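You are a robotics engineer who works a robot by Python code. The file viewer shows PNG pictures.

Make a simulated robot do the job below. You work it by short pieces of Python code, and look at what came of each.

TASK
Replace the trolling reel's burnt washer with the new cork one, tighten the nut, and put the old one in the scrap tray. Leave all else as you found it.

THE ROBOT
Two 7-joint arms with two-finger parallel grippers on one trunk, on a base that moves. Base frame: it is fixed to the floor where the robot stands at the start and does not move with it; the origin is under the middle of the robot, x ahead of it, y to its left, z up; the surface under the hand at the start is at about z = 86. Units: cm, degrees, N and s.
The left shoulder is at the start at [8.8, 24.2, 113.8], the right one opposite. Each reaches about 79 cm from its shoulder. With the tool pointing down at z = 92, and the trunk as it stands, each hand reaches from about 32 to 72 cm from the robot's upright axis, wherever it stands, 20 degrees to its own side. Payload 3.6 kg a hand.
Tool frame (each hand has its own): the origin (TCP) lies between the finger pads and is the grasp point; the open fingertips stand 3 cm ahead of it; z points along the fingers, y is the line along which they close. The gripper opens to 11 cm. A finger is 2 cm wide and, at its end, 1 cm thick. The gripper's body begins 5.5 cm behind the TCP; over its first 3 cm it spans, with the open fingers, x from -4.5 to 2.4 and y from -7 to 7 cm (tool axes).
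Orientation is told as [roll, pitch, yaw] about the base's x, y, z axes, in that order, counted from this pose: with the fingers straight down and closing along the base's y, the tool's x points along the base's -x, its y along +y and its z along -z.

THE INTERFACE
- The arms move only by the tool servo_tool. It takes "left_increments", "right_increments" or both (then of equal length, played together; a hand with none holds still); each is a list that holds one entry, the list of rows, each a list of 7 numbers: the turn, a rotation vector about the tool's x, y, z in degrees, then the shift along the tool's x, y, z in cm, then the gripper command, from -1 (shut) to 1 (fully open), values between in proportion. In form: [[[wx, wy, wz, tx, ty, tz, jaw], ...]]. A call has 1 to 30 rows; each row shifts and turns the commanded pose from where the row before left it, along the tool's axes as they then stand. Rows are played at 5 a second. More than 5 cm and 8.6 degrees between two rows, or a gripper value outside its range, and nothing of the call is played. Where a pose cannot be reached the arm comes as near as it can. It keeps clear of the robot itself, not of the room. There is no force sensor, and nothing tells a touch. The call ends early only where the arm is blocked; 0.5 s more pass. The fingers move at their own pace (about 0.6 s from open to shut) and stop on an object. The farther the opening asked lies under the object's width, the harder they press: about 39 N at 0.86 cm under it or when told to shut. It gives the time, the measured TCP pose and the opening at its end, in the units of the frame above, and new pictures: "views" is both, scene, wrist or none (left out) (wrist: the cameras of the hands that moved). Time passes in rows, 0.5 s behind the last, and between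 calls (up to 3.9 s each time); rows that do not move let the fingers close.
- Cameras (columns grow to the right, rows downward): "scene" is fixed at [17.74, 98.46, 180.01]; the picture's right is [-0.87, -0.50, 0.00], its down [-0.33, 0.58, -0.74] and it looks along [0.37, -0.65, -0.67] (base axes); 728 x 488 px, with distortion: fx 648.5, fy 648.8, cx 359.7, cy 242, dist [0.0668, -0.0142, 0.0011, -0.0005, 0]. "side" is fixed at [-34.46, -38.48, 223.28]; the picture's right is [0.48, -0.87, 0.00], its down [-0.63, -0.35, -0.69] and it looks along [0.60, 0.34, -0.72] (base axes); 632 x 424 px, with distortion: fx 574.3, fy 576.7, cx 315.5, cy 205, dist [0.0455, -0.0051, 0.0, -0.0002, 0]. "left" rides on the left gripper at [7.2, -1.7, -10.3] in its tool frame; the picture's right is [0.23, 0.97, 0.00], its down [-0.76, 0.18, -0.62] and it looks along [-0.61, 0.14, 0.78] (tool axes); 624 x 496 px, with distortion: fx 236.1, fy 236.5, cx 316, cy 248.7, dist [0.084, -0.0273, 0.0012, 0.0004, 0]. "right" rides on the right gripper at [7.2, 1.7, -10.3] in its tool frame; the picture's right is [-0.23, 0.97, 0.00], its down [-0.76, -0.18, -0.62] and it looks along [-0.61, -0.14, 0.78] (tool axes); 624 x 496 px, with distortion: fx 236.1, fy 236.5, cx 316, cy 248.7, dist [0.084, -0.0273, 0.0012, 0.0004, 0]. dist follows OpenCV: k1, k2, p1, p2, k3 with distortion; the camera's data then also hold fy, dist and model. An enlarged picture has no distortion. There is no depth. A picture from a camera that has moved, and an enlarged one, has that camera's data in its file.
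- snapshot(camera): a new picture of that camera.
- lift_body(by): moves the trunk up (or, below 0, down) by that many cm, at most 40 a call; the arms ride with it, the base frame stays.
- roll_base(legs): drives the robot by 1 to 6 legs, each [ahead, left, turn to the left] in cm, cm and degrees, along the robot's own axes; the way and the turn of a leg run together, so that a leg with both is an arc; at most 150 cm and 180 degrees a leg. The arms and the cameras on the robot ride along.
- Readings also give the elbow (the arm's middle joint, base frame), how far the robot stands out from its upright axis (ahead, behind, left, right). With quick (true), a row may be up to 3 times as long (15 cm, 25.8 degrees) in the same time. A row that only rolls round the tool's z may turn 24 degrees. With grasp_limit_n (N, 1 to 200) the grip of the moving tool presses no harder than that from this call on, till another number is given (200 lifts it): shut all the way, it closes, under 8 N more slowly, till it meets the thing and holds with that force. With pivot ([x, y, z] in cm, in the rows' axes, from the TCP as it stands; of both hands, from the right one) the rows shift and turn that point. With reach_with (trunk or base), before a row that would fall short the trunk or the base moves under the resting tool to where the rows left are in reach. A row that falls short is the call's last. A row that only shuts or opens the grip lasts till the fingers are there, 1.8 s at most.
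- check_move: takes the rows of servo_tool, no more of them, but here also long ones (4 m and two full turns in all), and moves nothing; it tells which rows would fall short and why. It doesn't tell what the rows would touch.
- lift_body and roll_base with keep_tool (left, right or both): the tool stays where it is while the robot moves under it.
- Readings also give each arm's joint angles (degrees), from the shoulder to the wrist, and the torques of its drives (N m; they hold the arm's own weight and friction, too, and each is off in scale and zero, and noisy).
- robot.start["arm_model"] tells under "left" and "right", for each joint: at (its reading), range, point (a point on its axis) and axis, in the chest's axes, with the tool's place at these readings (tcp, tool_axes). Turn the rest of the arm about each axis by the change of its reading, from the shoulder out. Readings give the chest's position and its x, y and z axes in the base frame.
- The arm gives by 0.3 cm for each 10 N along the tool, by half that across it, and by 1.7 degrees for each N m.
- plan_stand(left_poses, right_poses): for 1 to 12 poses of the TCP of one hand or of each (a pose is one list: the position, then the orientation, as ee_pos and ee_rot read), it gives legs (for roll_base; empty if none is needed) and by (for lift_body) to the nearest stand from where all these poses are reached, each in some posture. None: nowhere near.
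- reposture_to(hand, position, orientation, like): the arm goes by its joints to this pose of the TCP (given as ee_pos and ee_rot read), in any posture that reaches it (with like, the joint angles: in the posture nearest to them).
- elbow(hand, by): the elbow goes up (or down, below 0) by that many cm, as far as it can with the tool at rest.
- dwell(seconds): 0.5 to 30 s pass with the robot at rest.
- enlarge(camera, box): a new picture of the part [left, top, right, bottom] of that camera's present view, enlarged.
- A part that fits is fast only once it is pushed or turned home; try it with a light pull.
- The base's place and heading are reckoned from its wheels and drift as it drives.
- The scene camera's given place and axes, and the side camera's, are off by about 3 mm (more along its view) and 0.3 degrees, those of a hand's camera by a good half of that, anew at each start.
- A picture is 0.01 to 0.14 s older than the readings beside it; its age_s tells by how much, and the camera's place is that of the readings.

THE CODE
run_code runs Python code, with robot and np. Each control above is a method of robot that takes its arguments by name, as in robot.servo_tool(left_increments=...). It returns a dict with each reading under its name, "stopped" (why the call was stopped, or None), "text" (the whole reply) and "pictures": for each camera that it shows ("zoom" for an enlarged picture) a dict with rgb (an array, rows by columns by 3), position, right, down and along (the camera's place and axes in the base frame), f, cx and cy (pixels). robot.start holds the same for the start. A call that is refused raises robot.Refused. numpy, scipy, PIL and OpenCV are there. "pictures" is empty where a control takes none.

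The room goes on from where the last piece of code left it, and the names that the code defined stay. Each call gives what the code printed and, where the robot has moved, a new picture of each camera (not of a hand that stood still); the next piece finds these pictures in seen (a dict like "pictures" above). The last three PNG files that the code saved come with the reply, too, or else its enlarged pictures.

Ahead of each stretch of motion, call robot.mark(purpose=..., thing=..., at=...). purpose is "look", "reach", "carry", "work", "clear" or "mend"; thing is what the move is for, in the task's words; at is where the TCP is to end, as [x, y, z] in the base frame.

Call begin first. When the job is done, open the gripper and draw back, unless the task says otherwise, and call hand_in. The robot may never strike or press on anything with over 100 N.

Request:
begin()

```text
The code runs in /workdir/runs/start0.
clock: 0.0
left_ee_pos: [36.97, 44.89, 107.74]
left_ee_rot: [-0.1, 0.0, -0.2]
left_finger_gap: 11.01
left_joint angles: [78.2, 87.1, -41.0, 114.8, 163.9, -151.7, 92.8]
left_joint torques: [6.59, 4.53, 6.71, -0.75, -0.02, 0.0, 0.0]
left_elbow: [12.72, 54.92, 114.65]
right_ee_pos: [41.1, 2.47, 110.26]
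right_ee_rot: [-0.1, 0.0, 0.1]
right_finger_gap: 10.98
right_joint angles: [129.6, 8.8, -93.3, 95.7, -96.1, 107.5, -128.5]
right_joint torques: [12.62, 2.3, 7.75, -3.06, -0.1, -0.02, -0.01]
right_elbow: [36.61, -26.22, 128.61]
trunk travel left (down, up): [-25.5, 50.8]
robot x, y, heading: [0.02, 0.01, 0.2]
stands out: [47.0, 27.0, 61.7, 31.4]
chest position: [6.86, 0.02, 114.12]
chest axes: [[0.9815, 0.0, -0.1915], [0.0, 1.0, -0.0002], [0.1915, 0.0002, 0.9815]]
at 0 s; pictures: scene, right, left, side
```

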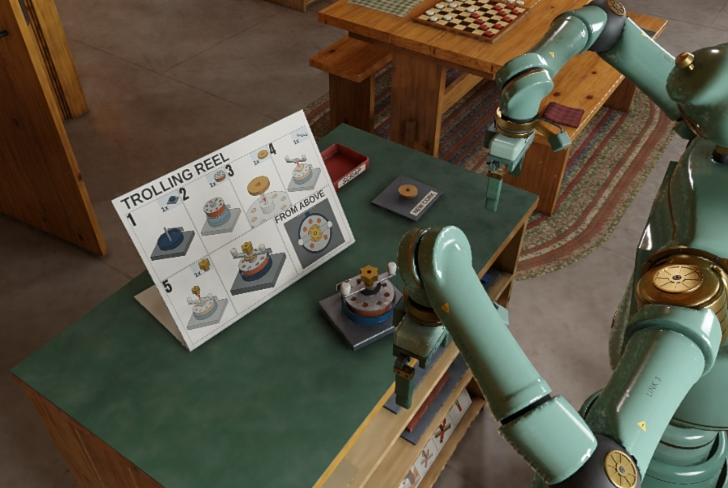

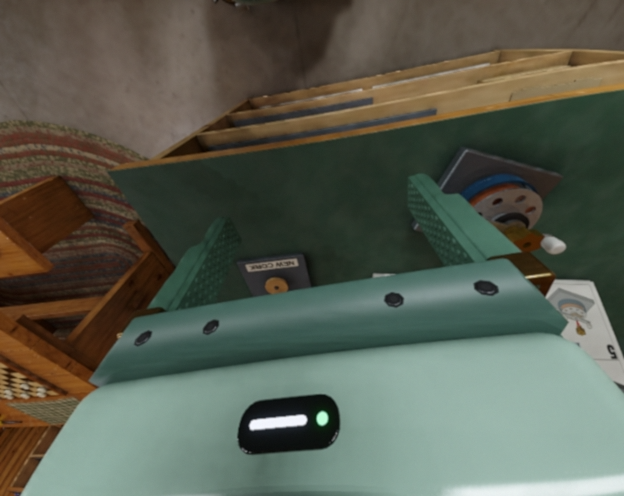

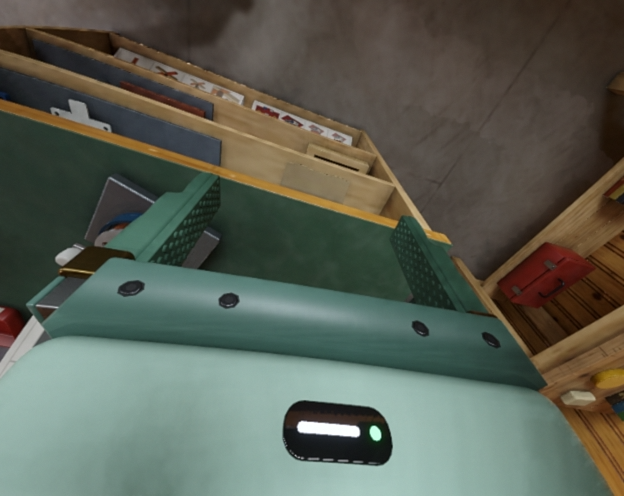

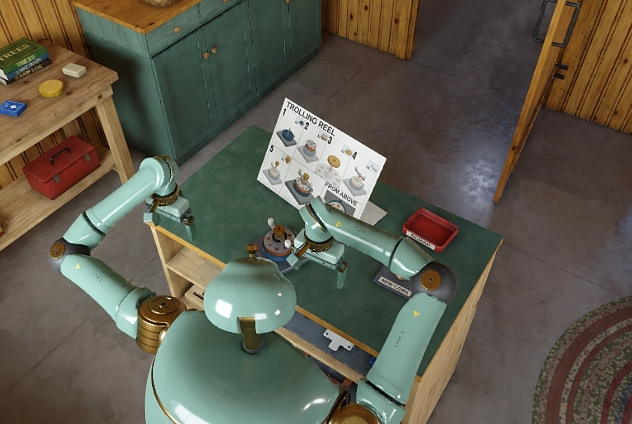

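```python
from PIL import Image
def save(p,name):
    Image.fromarray(p['rgb']).save(name)
r=robot.enlarge(camera='scene',box=[105,100,365,355]); save(r['pictures']['zoom'],'a.png'); print(r['text']); print({k:v for k,v in r['pictures']['zoom'].items() if k!='rgb'})
r=robot.enlarge(camera='scene',box=[310,245,420,355]); save(r['pictures']['zoom'],'b.png')
r=robot.enlarge(camera='side',box=[245,205,315,285]); save(r['pictures']['zoom'],'c.png')
print(robot.start.keys())
print(robot.start['arm_model'])
```

```text
1.91 times; it has an f, cx and cy of its own
{'position': array([ 17.74,  98.46, 180.01]), 'right': array([-0.8683, -0.4961,  0.    ]), 'down': array([-0.331 ,  0.5793, -0.7449]), 'along': array([ 0.3695, -0.6467, -0.6672]), 'f': 1238.2, 'cx': 599.5, 'cy': 270.2, 'age_s': 0.045}
dict_keys(['stopped', 'text', 'clock', 'left_ee_pos', 'left_ee_rot', 'left_finger_gap', 'left_joint angles', 'left_joint torques', 'left_elbow', 'right_ee_pos', 'right_ee_rot', 'right_finger_gap', 'right_joint angles', 'right_joint torques', 'right_elbow', 'trunk travel left (down, up)', 'robot x, y, heading', 'stands out', 'chest position', 'chest axes', 'pictures', 'arm_model'])
{'left': {'at': [78.21, 87.12, -40.96, 114.84, 163.86, -151.67, 92.8], 'range': [[-66.0, 170.0], [-23.0, 147.0], [-147.0, 147.0], [2.0, 144.0], [-164.0, 164.0], [-164.0, 164.0], [-172.0, 172.0]], 'point': [[1.94, 17.34, 0.02], [1.94, 24.15, 0.02], [2.4, 33.49, -0.07], [5.79, 55.21, 1.48], [13.35, 53.67, 7.3], [27.07, 44.86, 18.15], [28.12, 44.86, 12.75]], 'axis': [[0.0, -1.0, -0.0002], [0.2038, -0.0002, 0.979], [-0.0492, -0.9987, 0.01], [0.6048, -0.0377, -0.7955], [-0.7007, 0.4496, -0.554], [-0.9446, 0.0415, 0.3255], [-0.1912, -0.0001, 0.9815]], 'slides': [False, False, False, False, False, False, False], 'tcp':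 [30.7, 44.87, -0.5], 'tool_axes': [[-0.9816, -0.0009, -0.1912], [-0.0009, 1.0, -0.0001], [0.1912, 0.0001, -0.9815]]}, 'right': {'at': [129.63, 8.78, -93.28, 95.74, -96.05, 107.49, -128.51], 'range': [[-66.0, 170.0], [-23.0, 147.0], [-147.0, 147.0], [2.0, 144.0], [-164.0, 164.0], [-164.0, 164.0], [-172.0, 172.0]], 'point': [[1.94, -17.39, 0.01], [1.94, -24.2, 0.01], [9.06, -25.63, 5.92], [26.13, -26.08, 19.85], [29.09, -17.05, 21.6], [30.59, 2.47, 21.41], [31.65, 2.48, 16.01]], 'axis': [[0.0, -1.0, -0.0002], [0.6382, 0.0002, -0.7699], [0.7609, -0.1527, 0.6307], [-0.6304, 0.0563, 0.7742], [0.0769, 0.997, -0.0099], [-0.5691, 0.5394, -0.6206], [0.1917, 0.0003, -0.9815]], 'slides': [False, False, False, False, False, False, False], 'tcp': [34.24, 2.48, 2.76], 'tool_axes': [[-0.9815, 0.0002, -0.1917], [0.0001, 1.0, 0.0004], [0.1917, 0.0003, -0.9815]]}}
at 0 s; pictures: a.png, b.png, c.png
```

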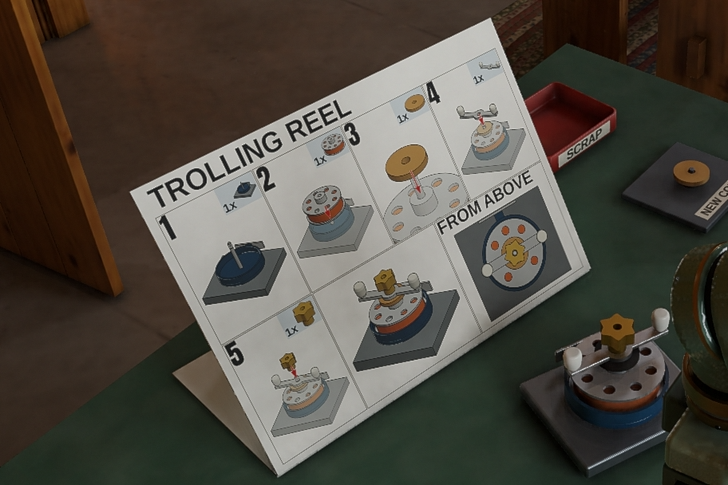

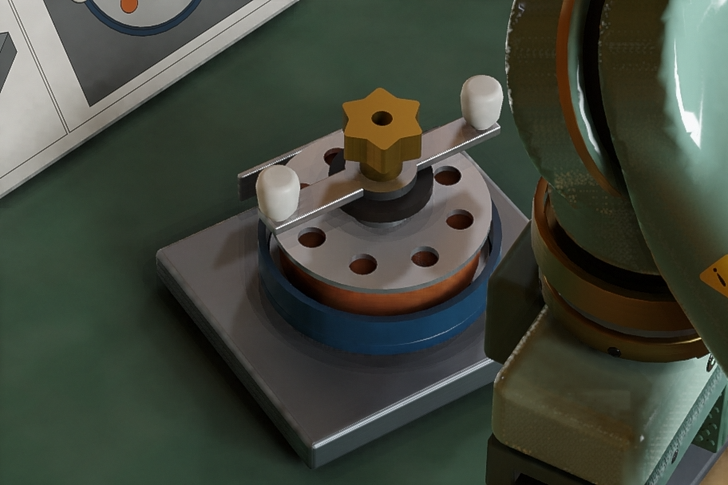

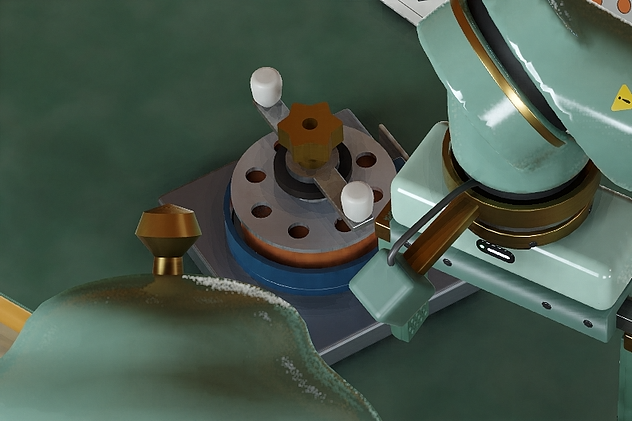

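```python
r=robot.enlarge(camera='scene',box=[215,125,335,230]); save(r['pictures']['zoom'],'a.png')
r=robot.enlarge(camera='scene',box=[155,235,295,335]); save(r['pictures']['zoom'],'b.png')
r=robot.enlarge(camera='scene',box=[120,165,250,275]); save(r['pictures']['zoom'],'c.png')
```

```text
at 0 s; pictures: a.png, b.png, c.png
```

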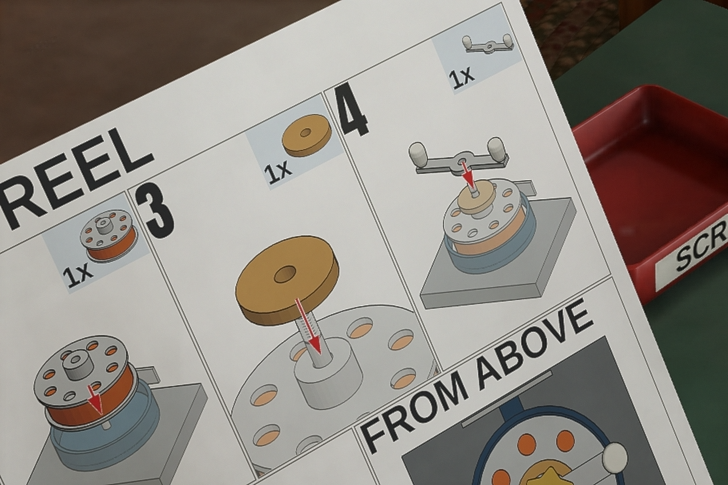

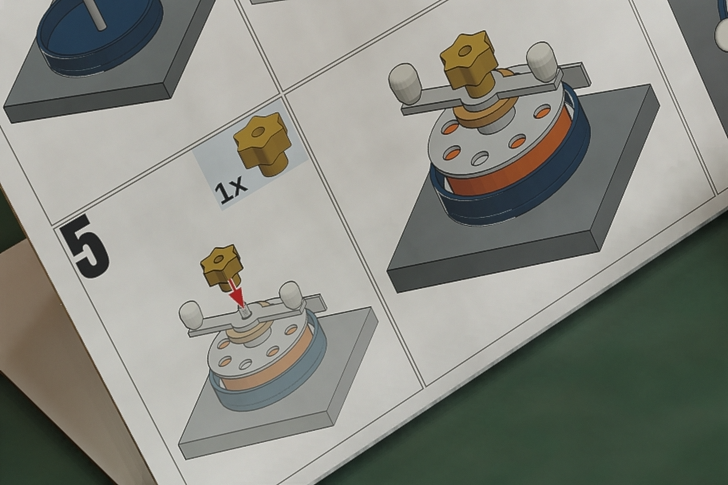

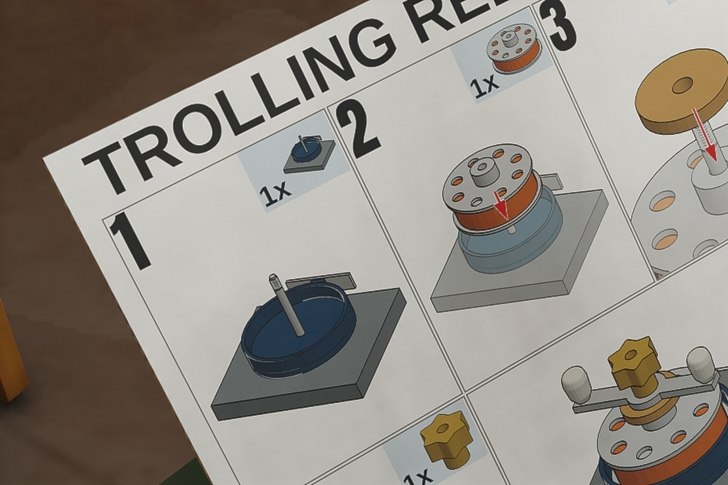

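```python
r=robot.enlarge(camera='scene',box=[270,185,360,275]); save(r['pictures']['zoom'],'a.png')
r=robot.enlarge(camera='scene',box=[310,130,450,230]); save(r['pictures']['zoom'],'b.png')
r=robot.enlarge(camera='side',box=[255,95,390,225]); save(r['pictures']['zoom'],'c.png')
```

```text
at 0 s; pictures: a.png, b.png, c.png
```

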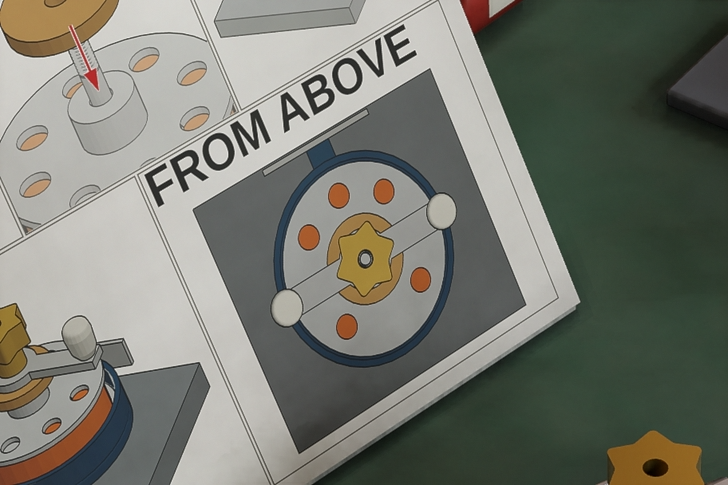

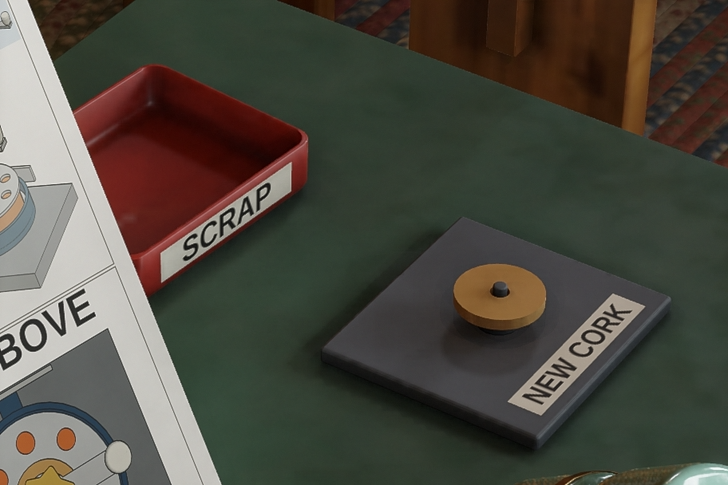

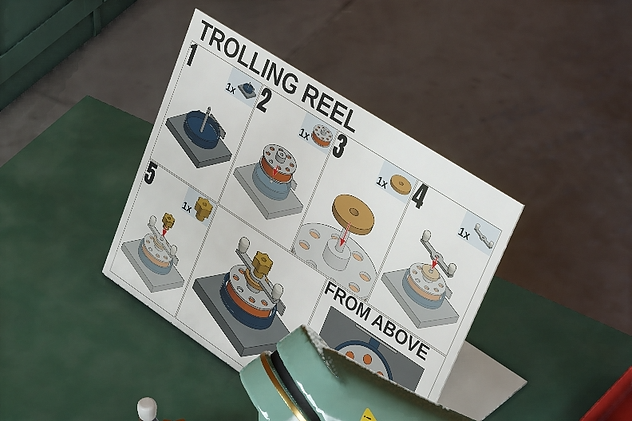

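```python
import cv2
from scipy.spatial.transform import Rotation as Rot
Z={}
def zoom(cam,box,name,sc=1):
    r=robot.enlarge(camera=cam,box=box); p=r['pictures']['zoom']; Z[name]=p
    im=Image.fromarray(p['rgb'])
    if sc!=1: im=im.resize((im.width*sc,im.height*sc),Image.LANCZOS)
    im.save(name+'.png'); print(name,r['text'],p['rgb'].shape,p['f'],p['cx'],p['cy'])
    return p
zoom('scene',[325,255,415,315],'s1',2)
zoom('side',[245,210,315,260],'d1',2)
zoom('side',[365,200,465,305],'d2',2)
```

```text
s1 8.09 times; it has an f, cx and cy of its own (485, 728, 3) 5243.6 280.6 -104.8
d1 8.46 times; it has an f, cx and cy of its own (421, 632, 3) 4857.1 615.7 -41.9
d2 4.04 times; it has an f, cx and cy of its own (421, 632, 3) 2319.2 -84.8 19.8
at 0 s; pictures: s1.png, d1.png, d2.png
```

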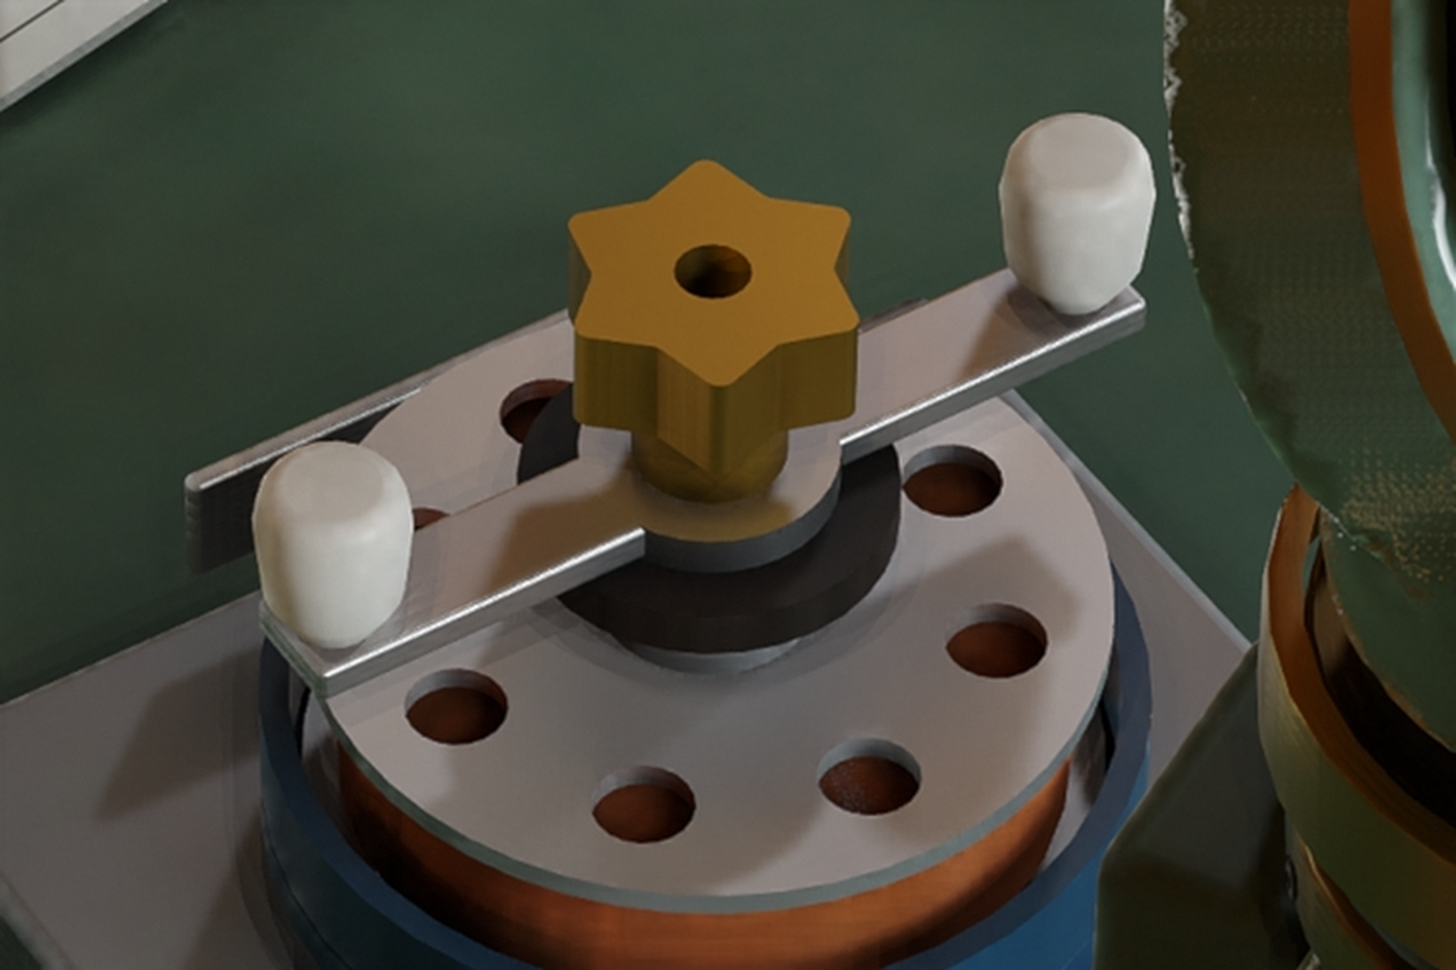

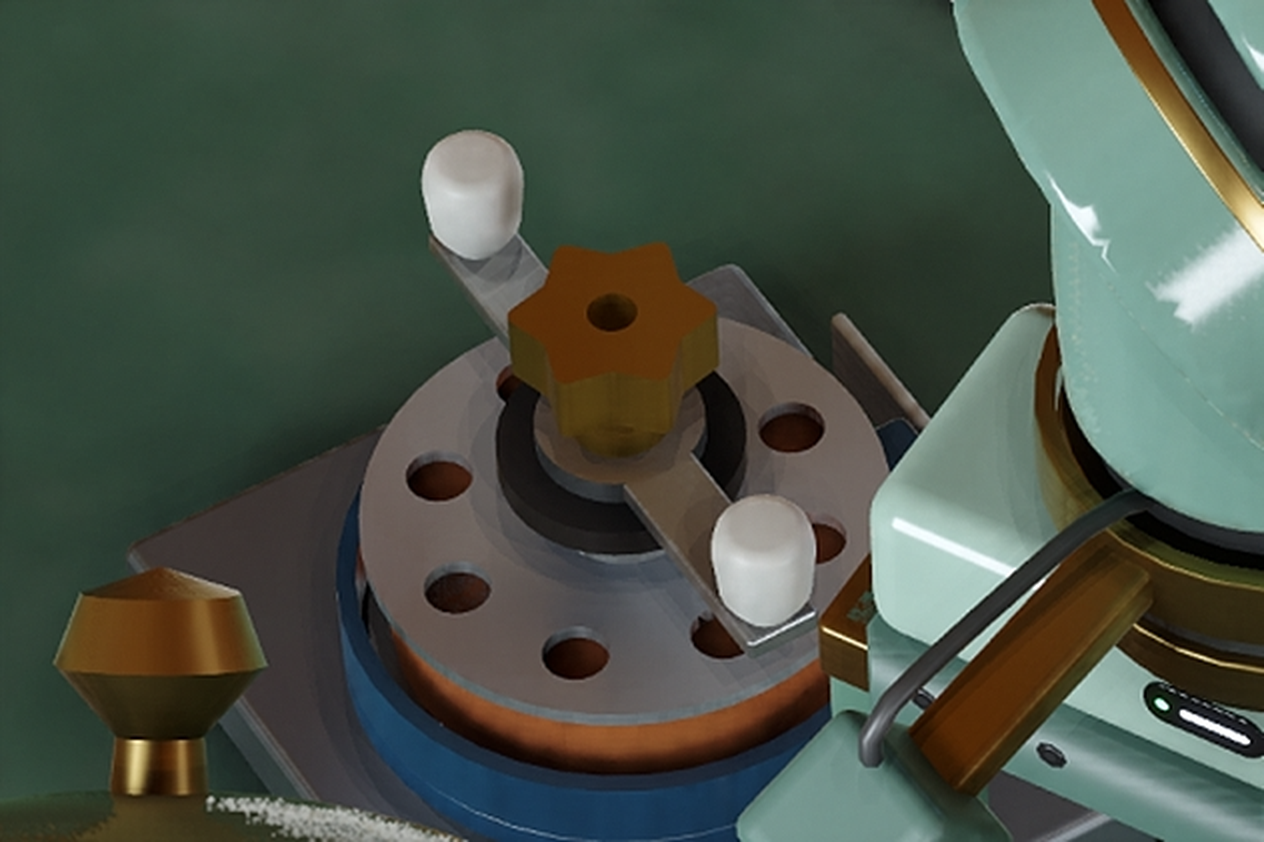

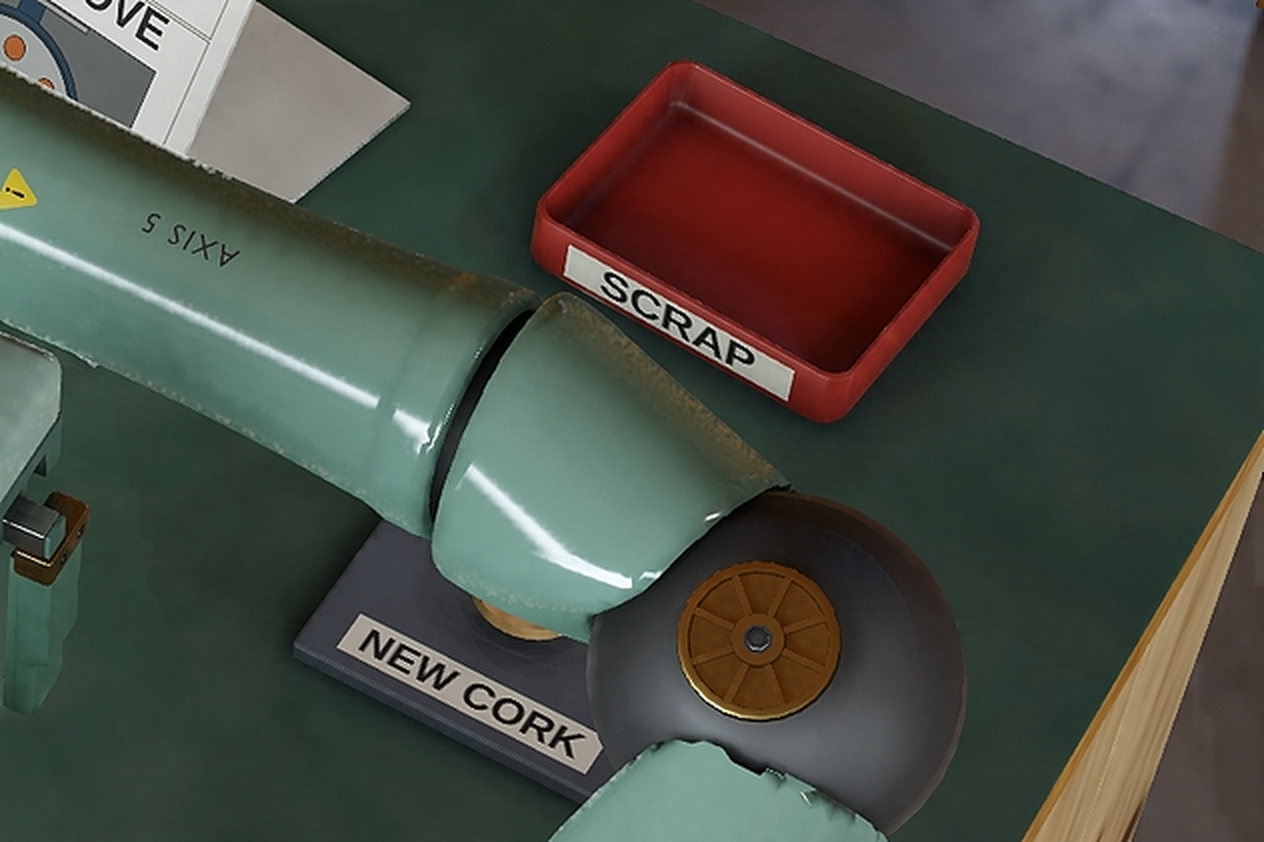

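```python
def ray(p,u,v,sc=1):
    if isinstance(p,str): p=Z[p]
    u=(u+0.5)/sc-0.5; v=(v+0.5)/sc-0.5
    d=np.array(p['right'])*(u-p['cx'])/p['f']+np.array(p['down'])*(v-p['cy'])/p['f']+np.array(p['along'])
    return np.array(p['position'],float),d/np.linalg.norm(d)
def tri(*rays):
    A=np.zeros((3,3));b=np.zeros(3)
    for o,d in rays:
        M=np.eye(3)-np.outer(d,d);A+=M;b+=M@o
    x=np.linalg.solve(A,b)
    return x.round(2),[round(float(np.linalg.norm(np.cross(x-o,d))),3) for o,d in rays]
def onz(r,z):
    o,d=r; return (o+d*(z-o[2])/d[2]).round(2)
def proj(p,X,sc=1):
    if isinstance(p,str): p=Z[p]
    d=np.array(X)-p['position']; z=d@p['along']
    return ((p['f']*(d@p['right'])/z+p['cx']+0.5)*sc-0.5,(p['f']*(d@p['down'])/z+p['cy']+0.5)*sc-0.5)
print('nut top',tri(ray('s1',712,271,2),ray('d1',612,312,2)))
print('knobL',tri(ray('s1',332,480,2),ray('d1',472,157,2)))
print('knobR',tri(ray('s1',1080,150,2),ray('d1',764,521,2)))
print('bar corner R near',tri(ray('s1',1143,303,2),ray('d1',749,641,2)))
print('bar corner L near',tri(ray('s1',325,677,2),ray('d1',430,239,2)))
print('hub corner R',tri(ray('s1',841,443,2),ray('d1',626,486,2)))
zoom('right',[440,140,600,290],'r1',2)
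zoom('right',[225,235,330,310],'r2',2)
zoom('scene',[370,160,450,225],'s2',2)
```

```text
nut top (array([57.75, 24.73, 97.42]), [0.234, 0.234])
knobL (array([60.12, 29.12, 96.78]), [0.225, 0.225])
knobR (array([55.4 , 20.31, 96.76]), [0.207, 0.207])
bar corner R near (array([54.55, 20.17, 94.57]), [0.233, 0.233])
bar corner L near (array([59.77, 29.92, 94.53]), [0.232, 0.232])
hub corner R (array([56.53, 23.85, 94.53]), [0.226, 0.226])
r1 3.41 times; it has an f, cx and cy of its own (497, 624, 3) 805.5 -348.5 359.2
r2 6.00 times; it has an f, cx and cy of its own (497, 624, 3) 1416.3 539.8 106.9
s2 7.48 times; it has an f, cx and cy of its own (485, 728, 3) 4848.0 -11.8 612.0
at 0 s; pictures: r1.png, r2.png, s2.png
```

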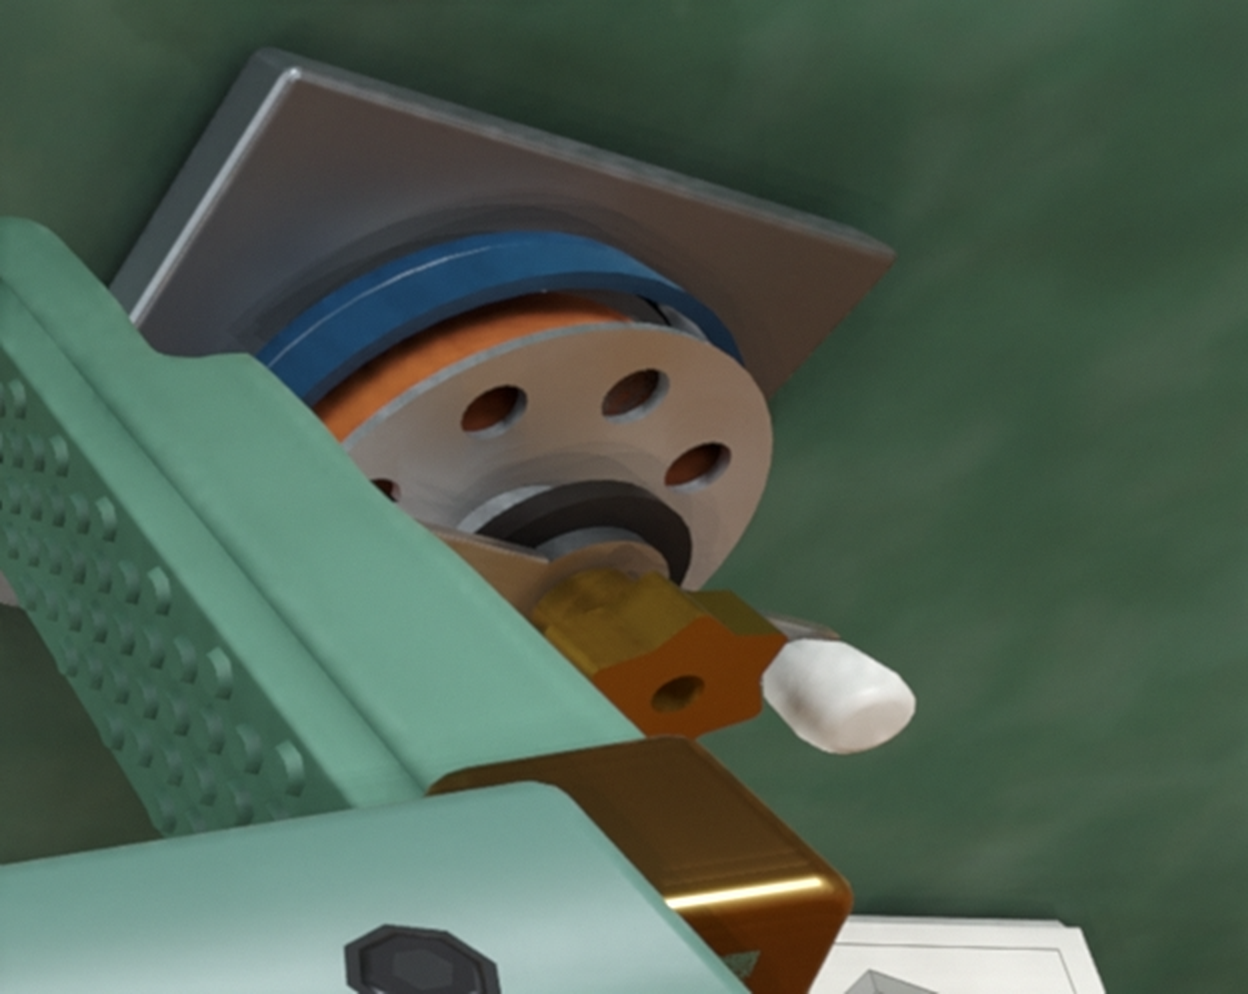

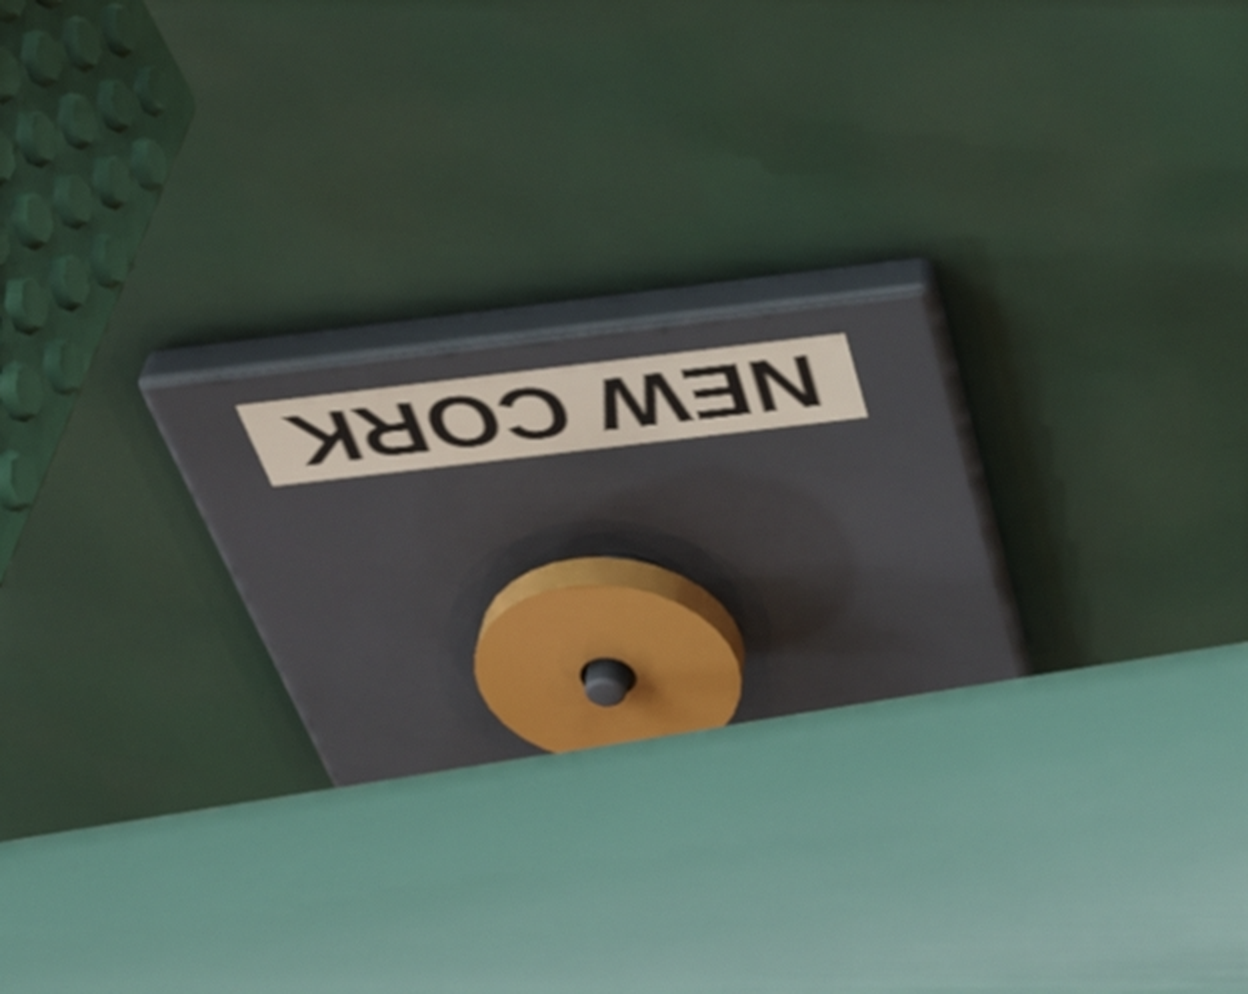

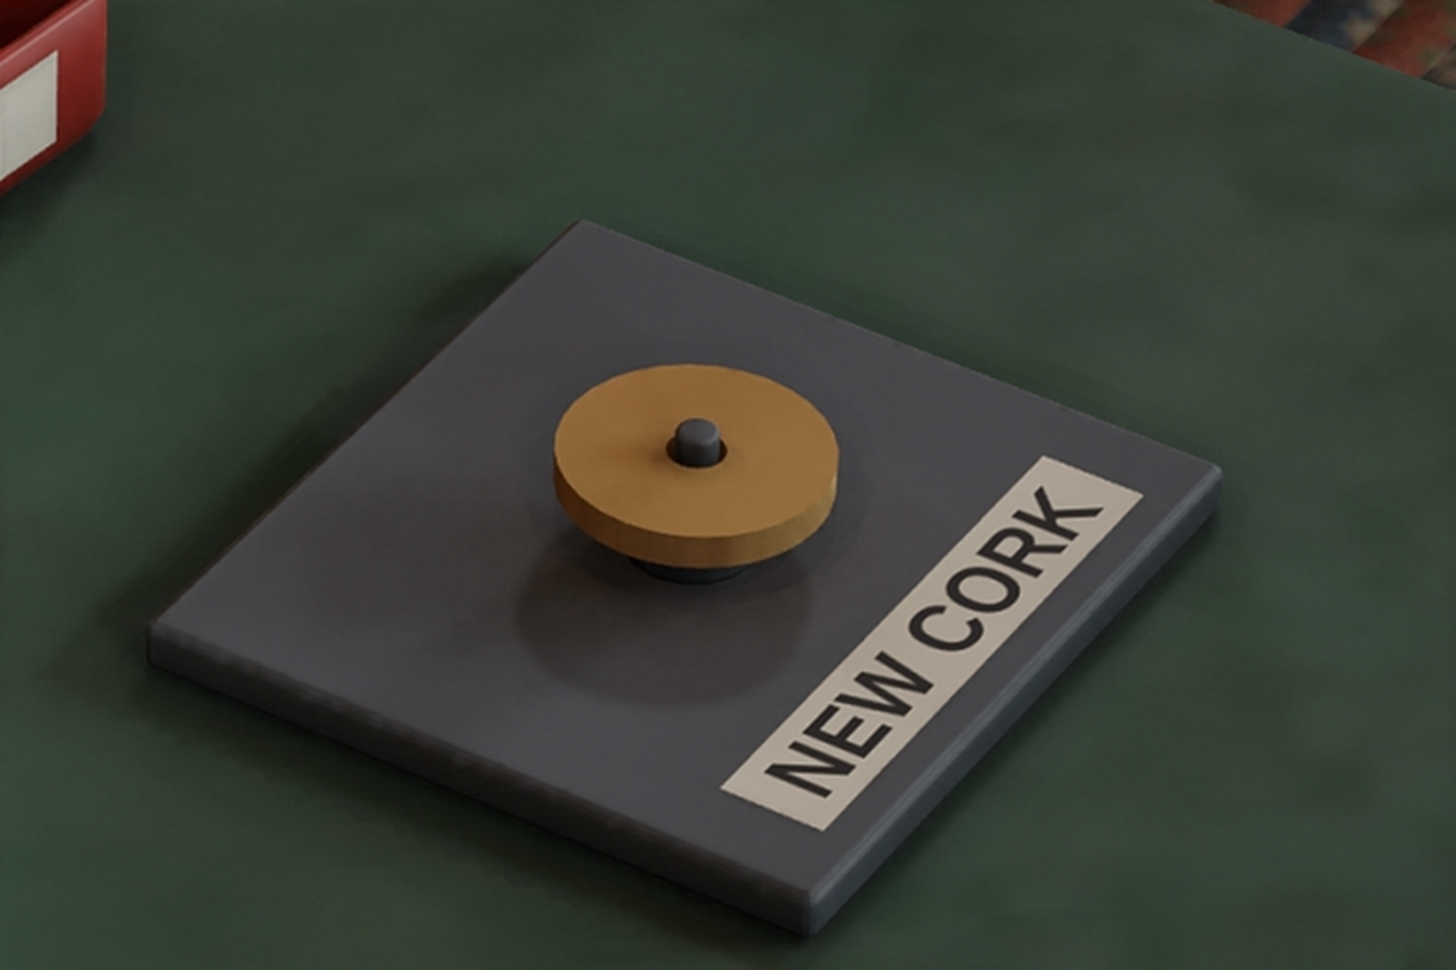

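```python
print('nut top',tri(ray('s1',712,271,2),ray('d1',612,312,2),ray('r1',677,693,2)))
print('nut top',tri(ray('s1',712,271,2),ray('r1',677,693,2)))
print('nut top',tri(ray('d1',612,312,2),ray('r1',677,693,2)))
print('cork',tri(ray('s2',696,450,2),ray('r2',608,678,2)))
print('peg',tri(ray('s2',698,430,2),ray('r2',606,689,2)))
print('label N',tri(ray('s2',824,830,2),ray('r2',846,333,2),ray('d2',336,650,2)))
print('label N2',tri(ray('s2',720,788,2),ray('r2',868,416,2),ray('d2',360,614,2)))
print('label K',tri(ray('s2',1143,496,2),ray('r2',236,405,2),ray('d2',586,773,2)))
zt=97.42
c=onz(ray('s1',712,271,2),zt)
for uv in [(706,159),(849,211),(859,324),(720,386),(574,335),(569,219),(776,344),(657,347),(836,268),(590,277)]:
    q=onz(ray('s1',*uv,2),zt)-c; print(uv,np.hypot(q[0],q[1]).round(2),np.degrees(np.arctan2(q[1],q[0])).round(1))
# heights along axis from scene cam: near-side edges
ax=c[:2]
def h_at(name,u,v,R,ax=ax,sc=2):
    o,d=ray(name,u,v,sc)
    # intersect with cylinder radius R near side
    a=d[0]**2+d[1]**2; w=o[:2]-ax; b=2*w@d[:2]; cc=w@w-R*R
    t=(-b-np.sqrt(b*b-4*a*cc))/(2*a); return (o+t*d).round(2)
def rad(name,u,v,ax=ax,sc=2):
    o,d=ray(name,u,v,sc); w=ax-o[:2]; n=d[:2]/np.linalg.norm(d[:2]); return round(w[0]*n[1]-w[1]*n[0],3)
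print('hole',rad('s1',674,271),rad('s1',751,271))
print('neck',rad('s1',631,440),rad('s1',788,440))
print('hub',rad('s1',579,450),rad('s1',841,450))
print('washer',rad('s1',517,480),rad('s1',902,490))
print('spool',rad('s1',1114,600))
print('knob',np.linalg.norm(onz(ray('s1',253,520,2),96.2)-onz(ray('s1',412,520,2),96.2)))
```

```text
nut top (array([57.62, 24.77, 97.27]), [0.425, 0.046, 0.38])
nut top (array([57.64, 24.76, 97.28]), [0.402, 0.402])
nut top (array([57.87, 25.14, 96.66]), [0.148, 0.148])
cork (array([ 67.83, -12.04,  87.69]), [0.287, 0.287])
peg (array([ 67.8 , -12.03,  88.04]), [0.338, 0.338])
label N (array([62.32, -6.02, 86.48]), [0.474, 0.371, 0.207])
label N2 (array([64.15, -6.14, 86.5 ]), [0.449, 0.4, 0.203])
label K (array([ 61.6 , -16.06,  86.51]), [0.448, 0.462, 0.191])
(706, 159) 1.82 -58.5
(849, 211) 1.84 -118.2
(859, 324) 1.83 -177.5
(720, 386) 1.81 121.9
(574, 335) 1.86 62.7
(569, 219) 1.81 2.2
(776, 344) 1.35 150.8
(657, 347) 1.36 92.1
(836, 268) 1.39 -147.9
(590, 277) 1.38 33.5
hole 0.429 -0.435
neck 0.9 -0.89
hub 1.493 -1.496
washer 2.201 -2.205
spool -4.686
knob 1.7687566254292852
at 0 s; pictures: none, as the robot has not moved
```

```python
S0=robot.start
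def und(p,u,v):
    # raw picture ray
    K=np.array([[p['f'],0,p['cx']],[0,p.get('fy',p['f']),p['cy']],[0,0,1]])
    x=cv2.undistortPoints(np.array([[[u,v]]],float),K,np.array(p['dist'],float))[0,0]
    d=np.array(p['right'])*x[0]+np.array(p['down'])*x[1]+np.array(p['along'])
    return np.array(p['position'],float),d/np.linalg.norm(d)
sc0=S0['pictures']['scene']; sd0=S0['pictures']['side']
print(sc0.keys())
for n,uv in dict(fr=(538,197),br=(344,123),bl=(12,372),f=(313,487),cardL=(190,351),cardR=(355,241)).items(): print(n,onz(und(sc0,*uv),85.8))
for n,uv in dict(fl=(149,223),bl=(251,125),br=(503,236),cardL=(257,180)).items(): print(n,onz(und(sd0,*uv),85.8))
print('card top L',tri(und(sc0,111,201),und(sd0,287,97)))
print('card top R',tri(und(sc0,303,109),und(sd0,386,158)))
for uv in [(685,60),(980,215),(835,378),(535,208)]: print('tray',onz(ray('d2',*uv,2),88.8))
zoom('scene',[470,150,530,220],'sf1',2)
zoom('scene',[375,350,435,420],'sf2',2)
zoom('side',[280,240,360,300],'df1',2)
```

```text
dict_keys(['position', 'right', 'down', 'along', 'f', 'cx', 'cy', 'fy', 'dist', 'model', 'age_s', 'rgb'])
fr [ 41.42 -27.39  85.8 ]
br [ 97.8  -33.02  85.8 ]
bl [105.86  66.88  85.8 ]
f [48.39 59.11 85.8 ]
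cardL [82.01 48.32 85.8 ]
cardR [70.97  7.37 85.8 ]
fl [47.82 68.14 85.8 ]
bl [105.51  67.22  85.8 ]
br [ 97.43 -32.65  85.8 ]
cardL [81.26 48.76 85.8 ]
card top L (array([ 96.22,  44.54, 112.38]), [0.001, 0.001])
card top R (array([ 84.64,   4.15, 112.63]), [0.147, 0.147])
tray [93.71 -6.47 88.8 ]
tray [ 91.5  -19.56  88.8 ]
tray [ 81.04 -17.54  88.8 ]
tray [83.48 -4.34 88.8 ]
sf1 6.96 times; it has an f, cx and cy of its own (485, 728, 3) 4511.3 -608.4 638.0
sf2 7.01 times; it has an f, cx and cy of its own (485, 728, 3) 4542.8 47.4 -754.1
df1 7.07 times; it has an f, cx and cy of its own (421, 632, 3) 4058.8 284.2 -246.3
at 0 s; pictures: sf1.png, sf2.png, df1.png
```

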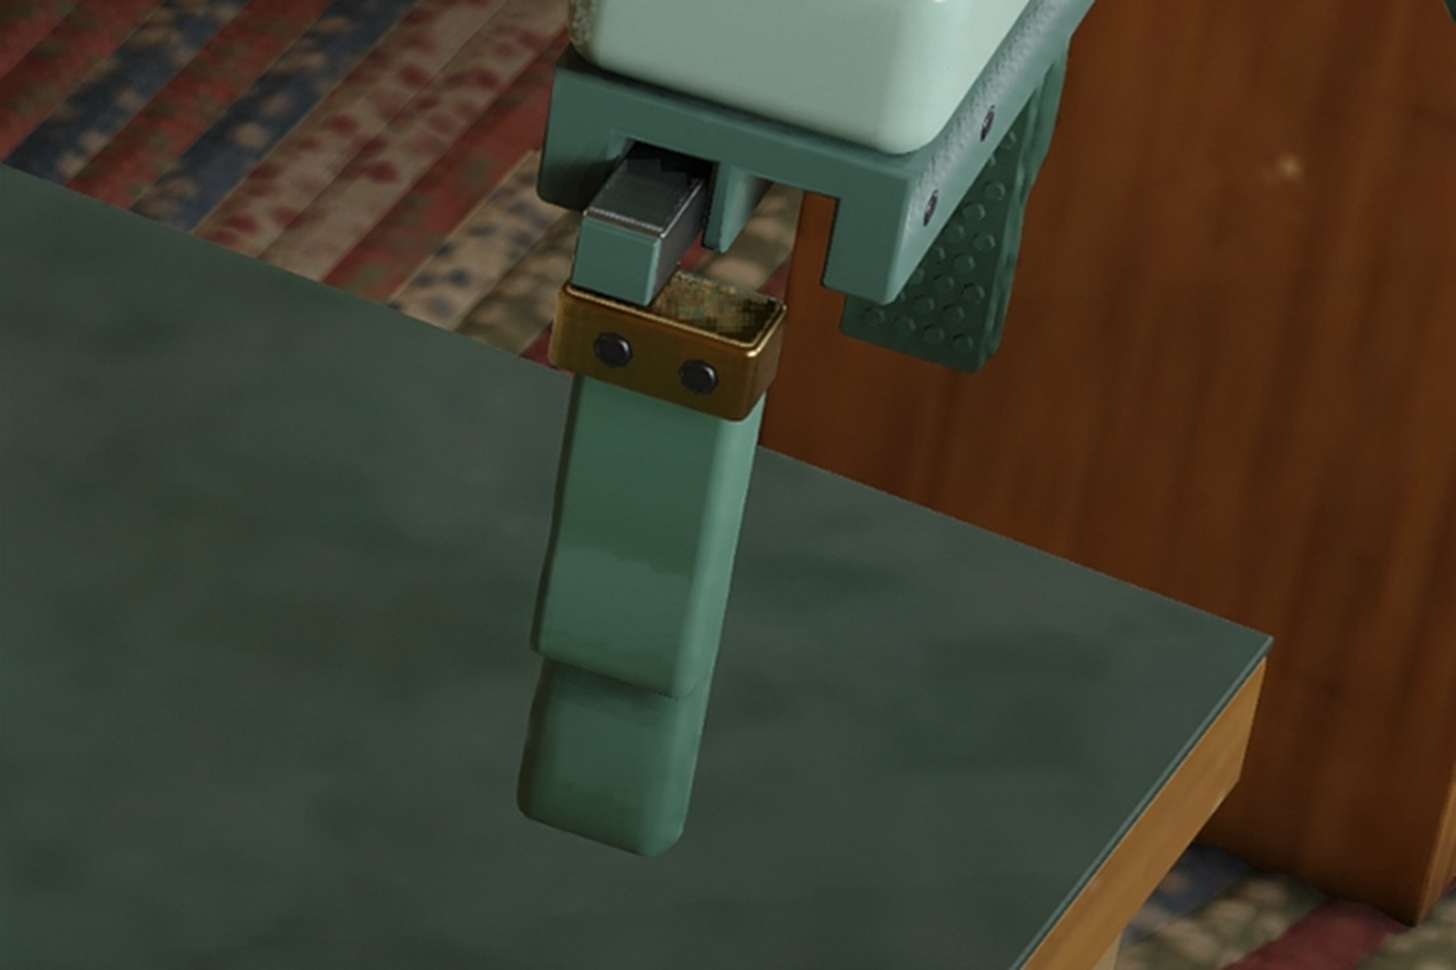

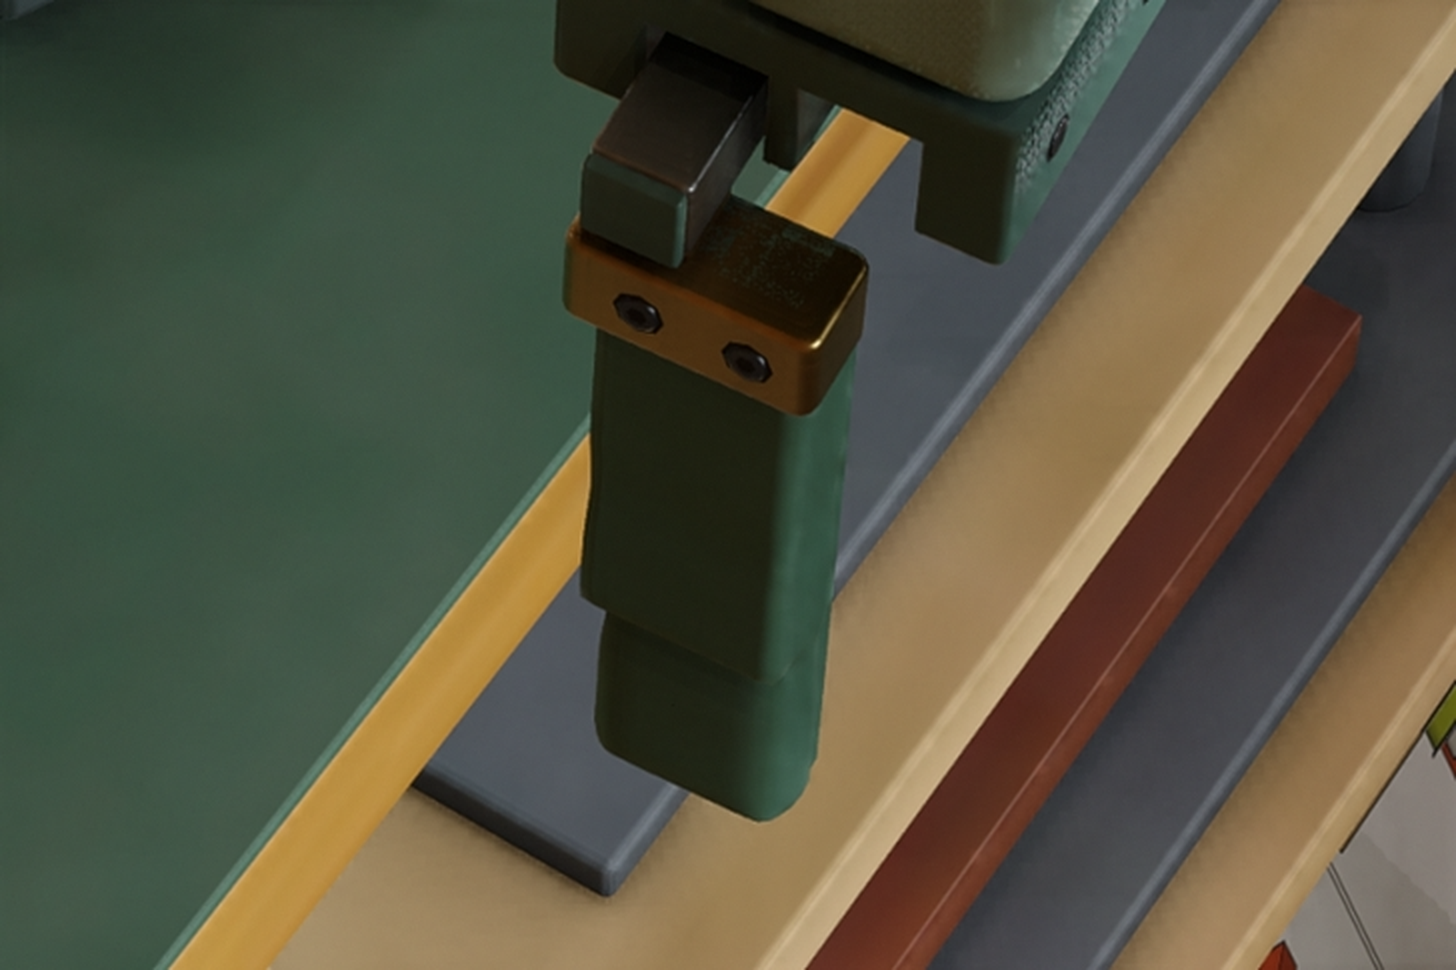

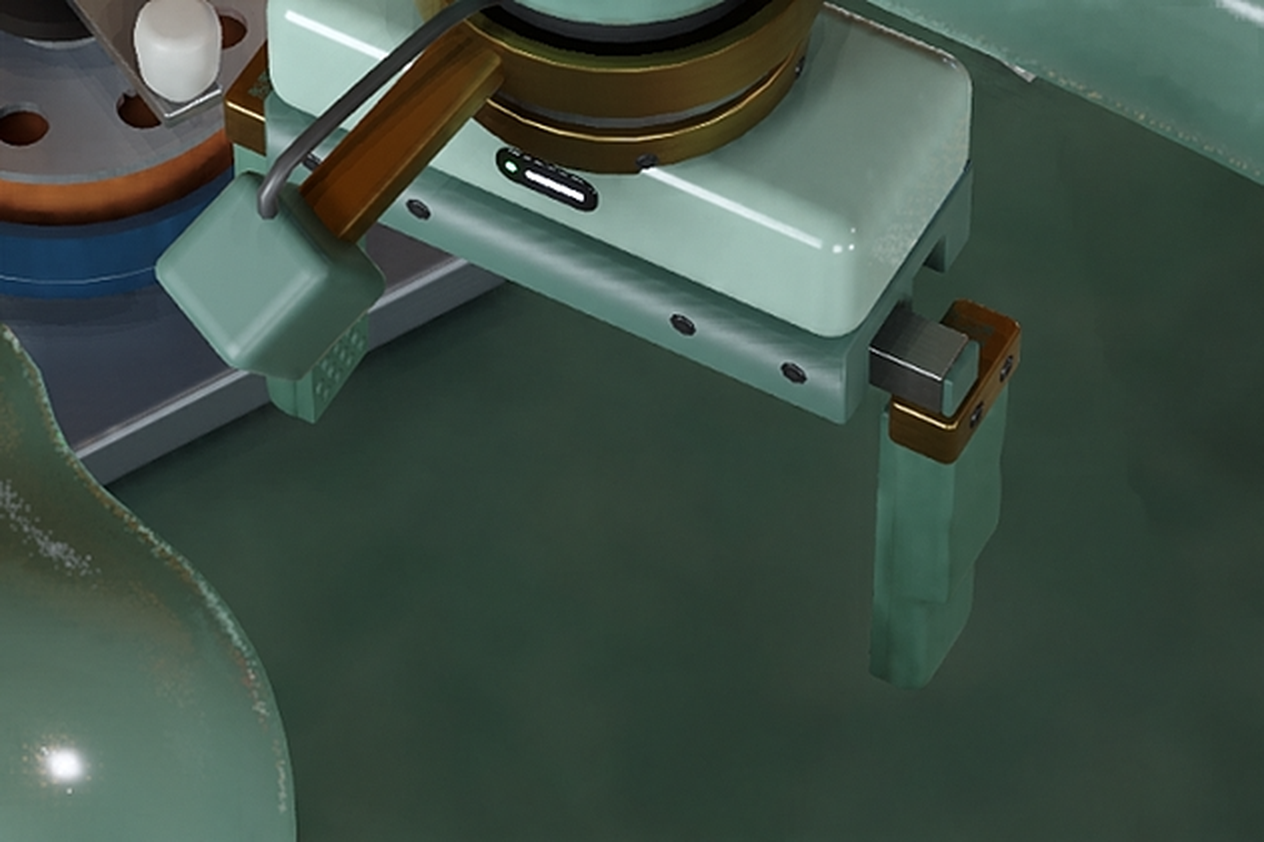

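```python
zoom('right',[110,160,270,360],'rfa',2)
zoom('right',[370,150,530,330],'rfb',2)
zoom('left',[70,150,260,320],'lfa',2)
```

```text
rfa 2.53 times; it has an f, cx and cy of its own (497, 624, 3) 597.2 618.3 221.2
rfb 2.81 times; it has an f, cx and cy of its own (497, 624, 3) 662.4 -48.9 272.0
lfa 2.97 times; it has an f, cx and cy of its own (497, 624, 3) 700.9 739.9 287.9
at 0 s; pictures: rfa.png, rfb.png, lfa.png
```

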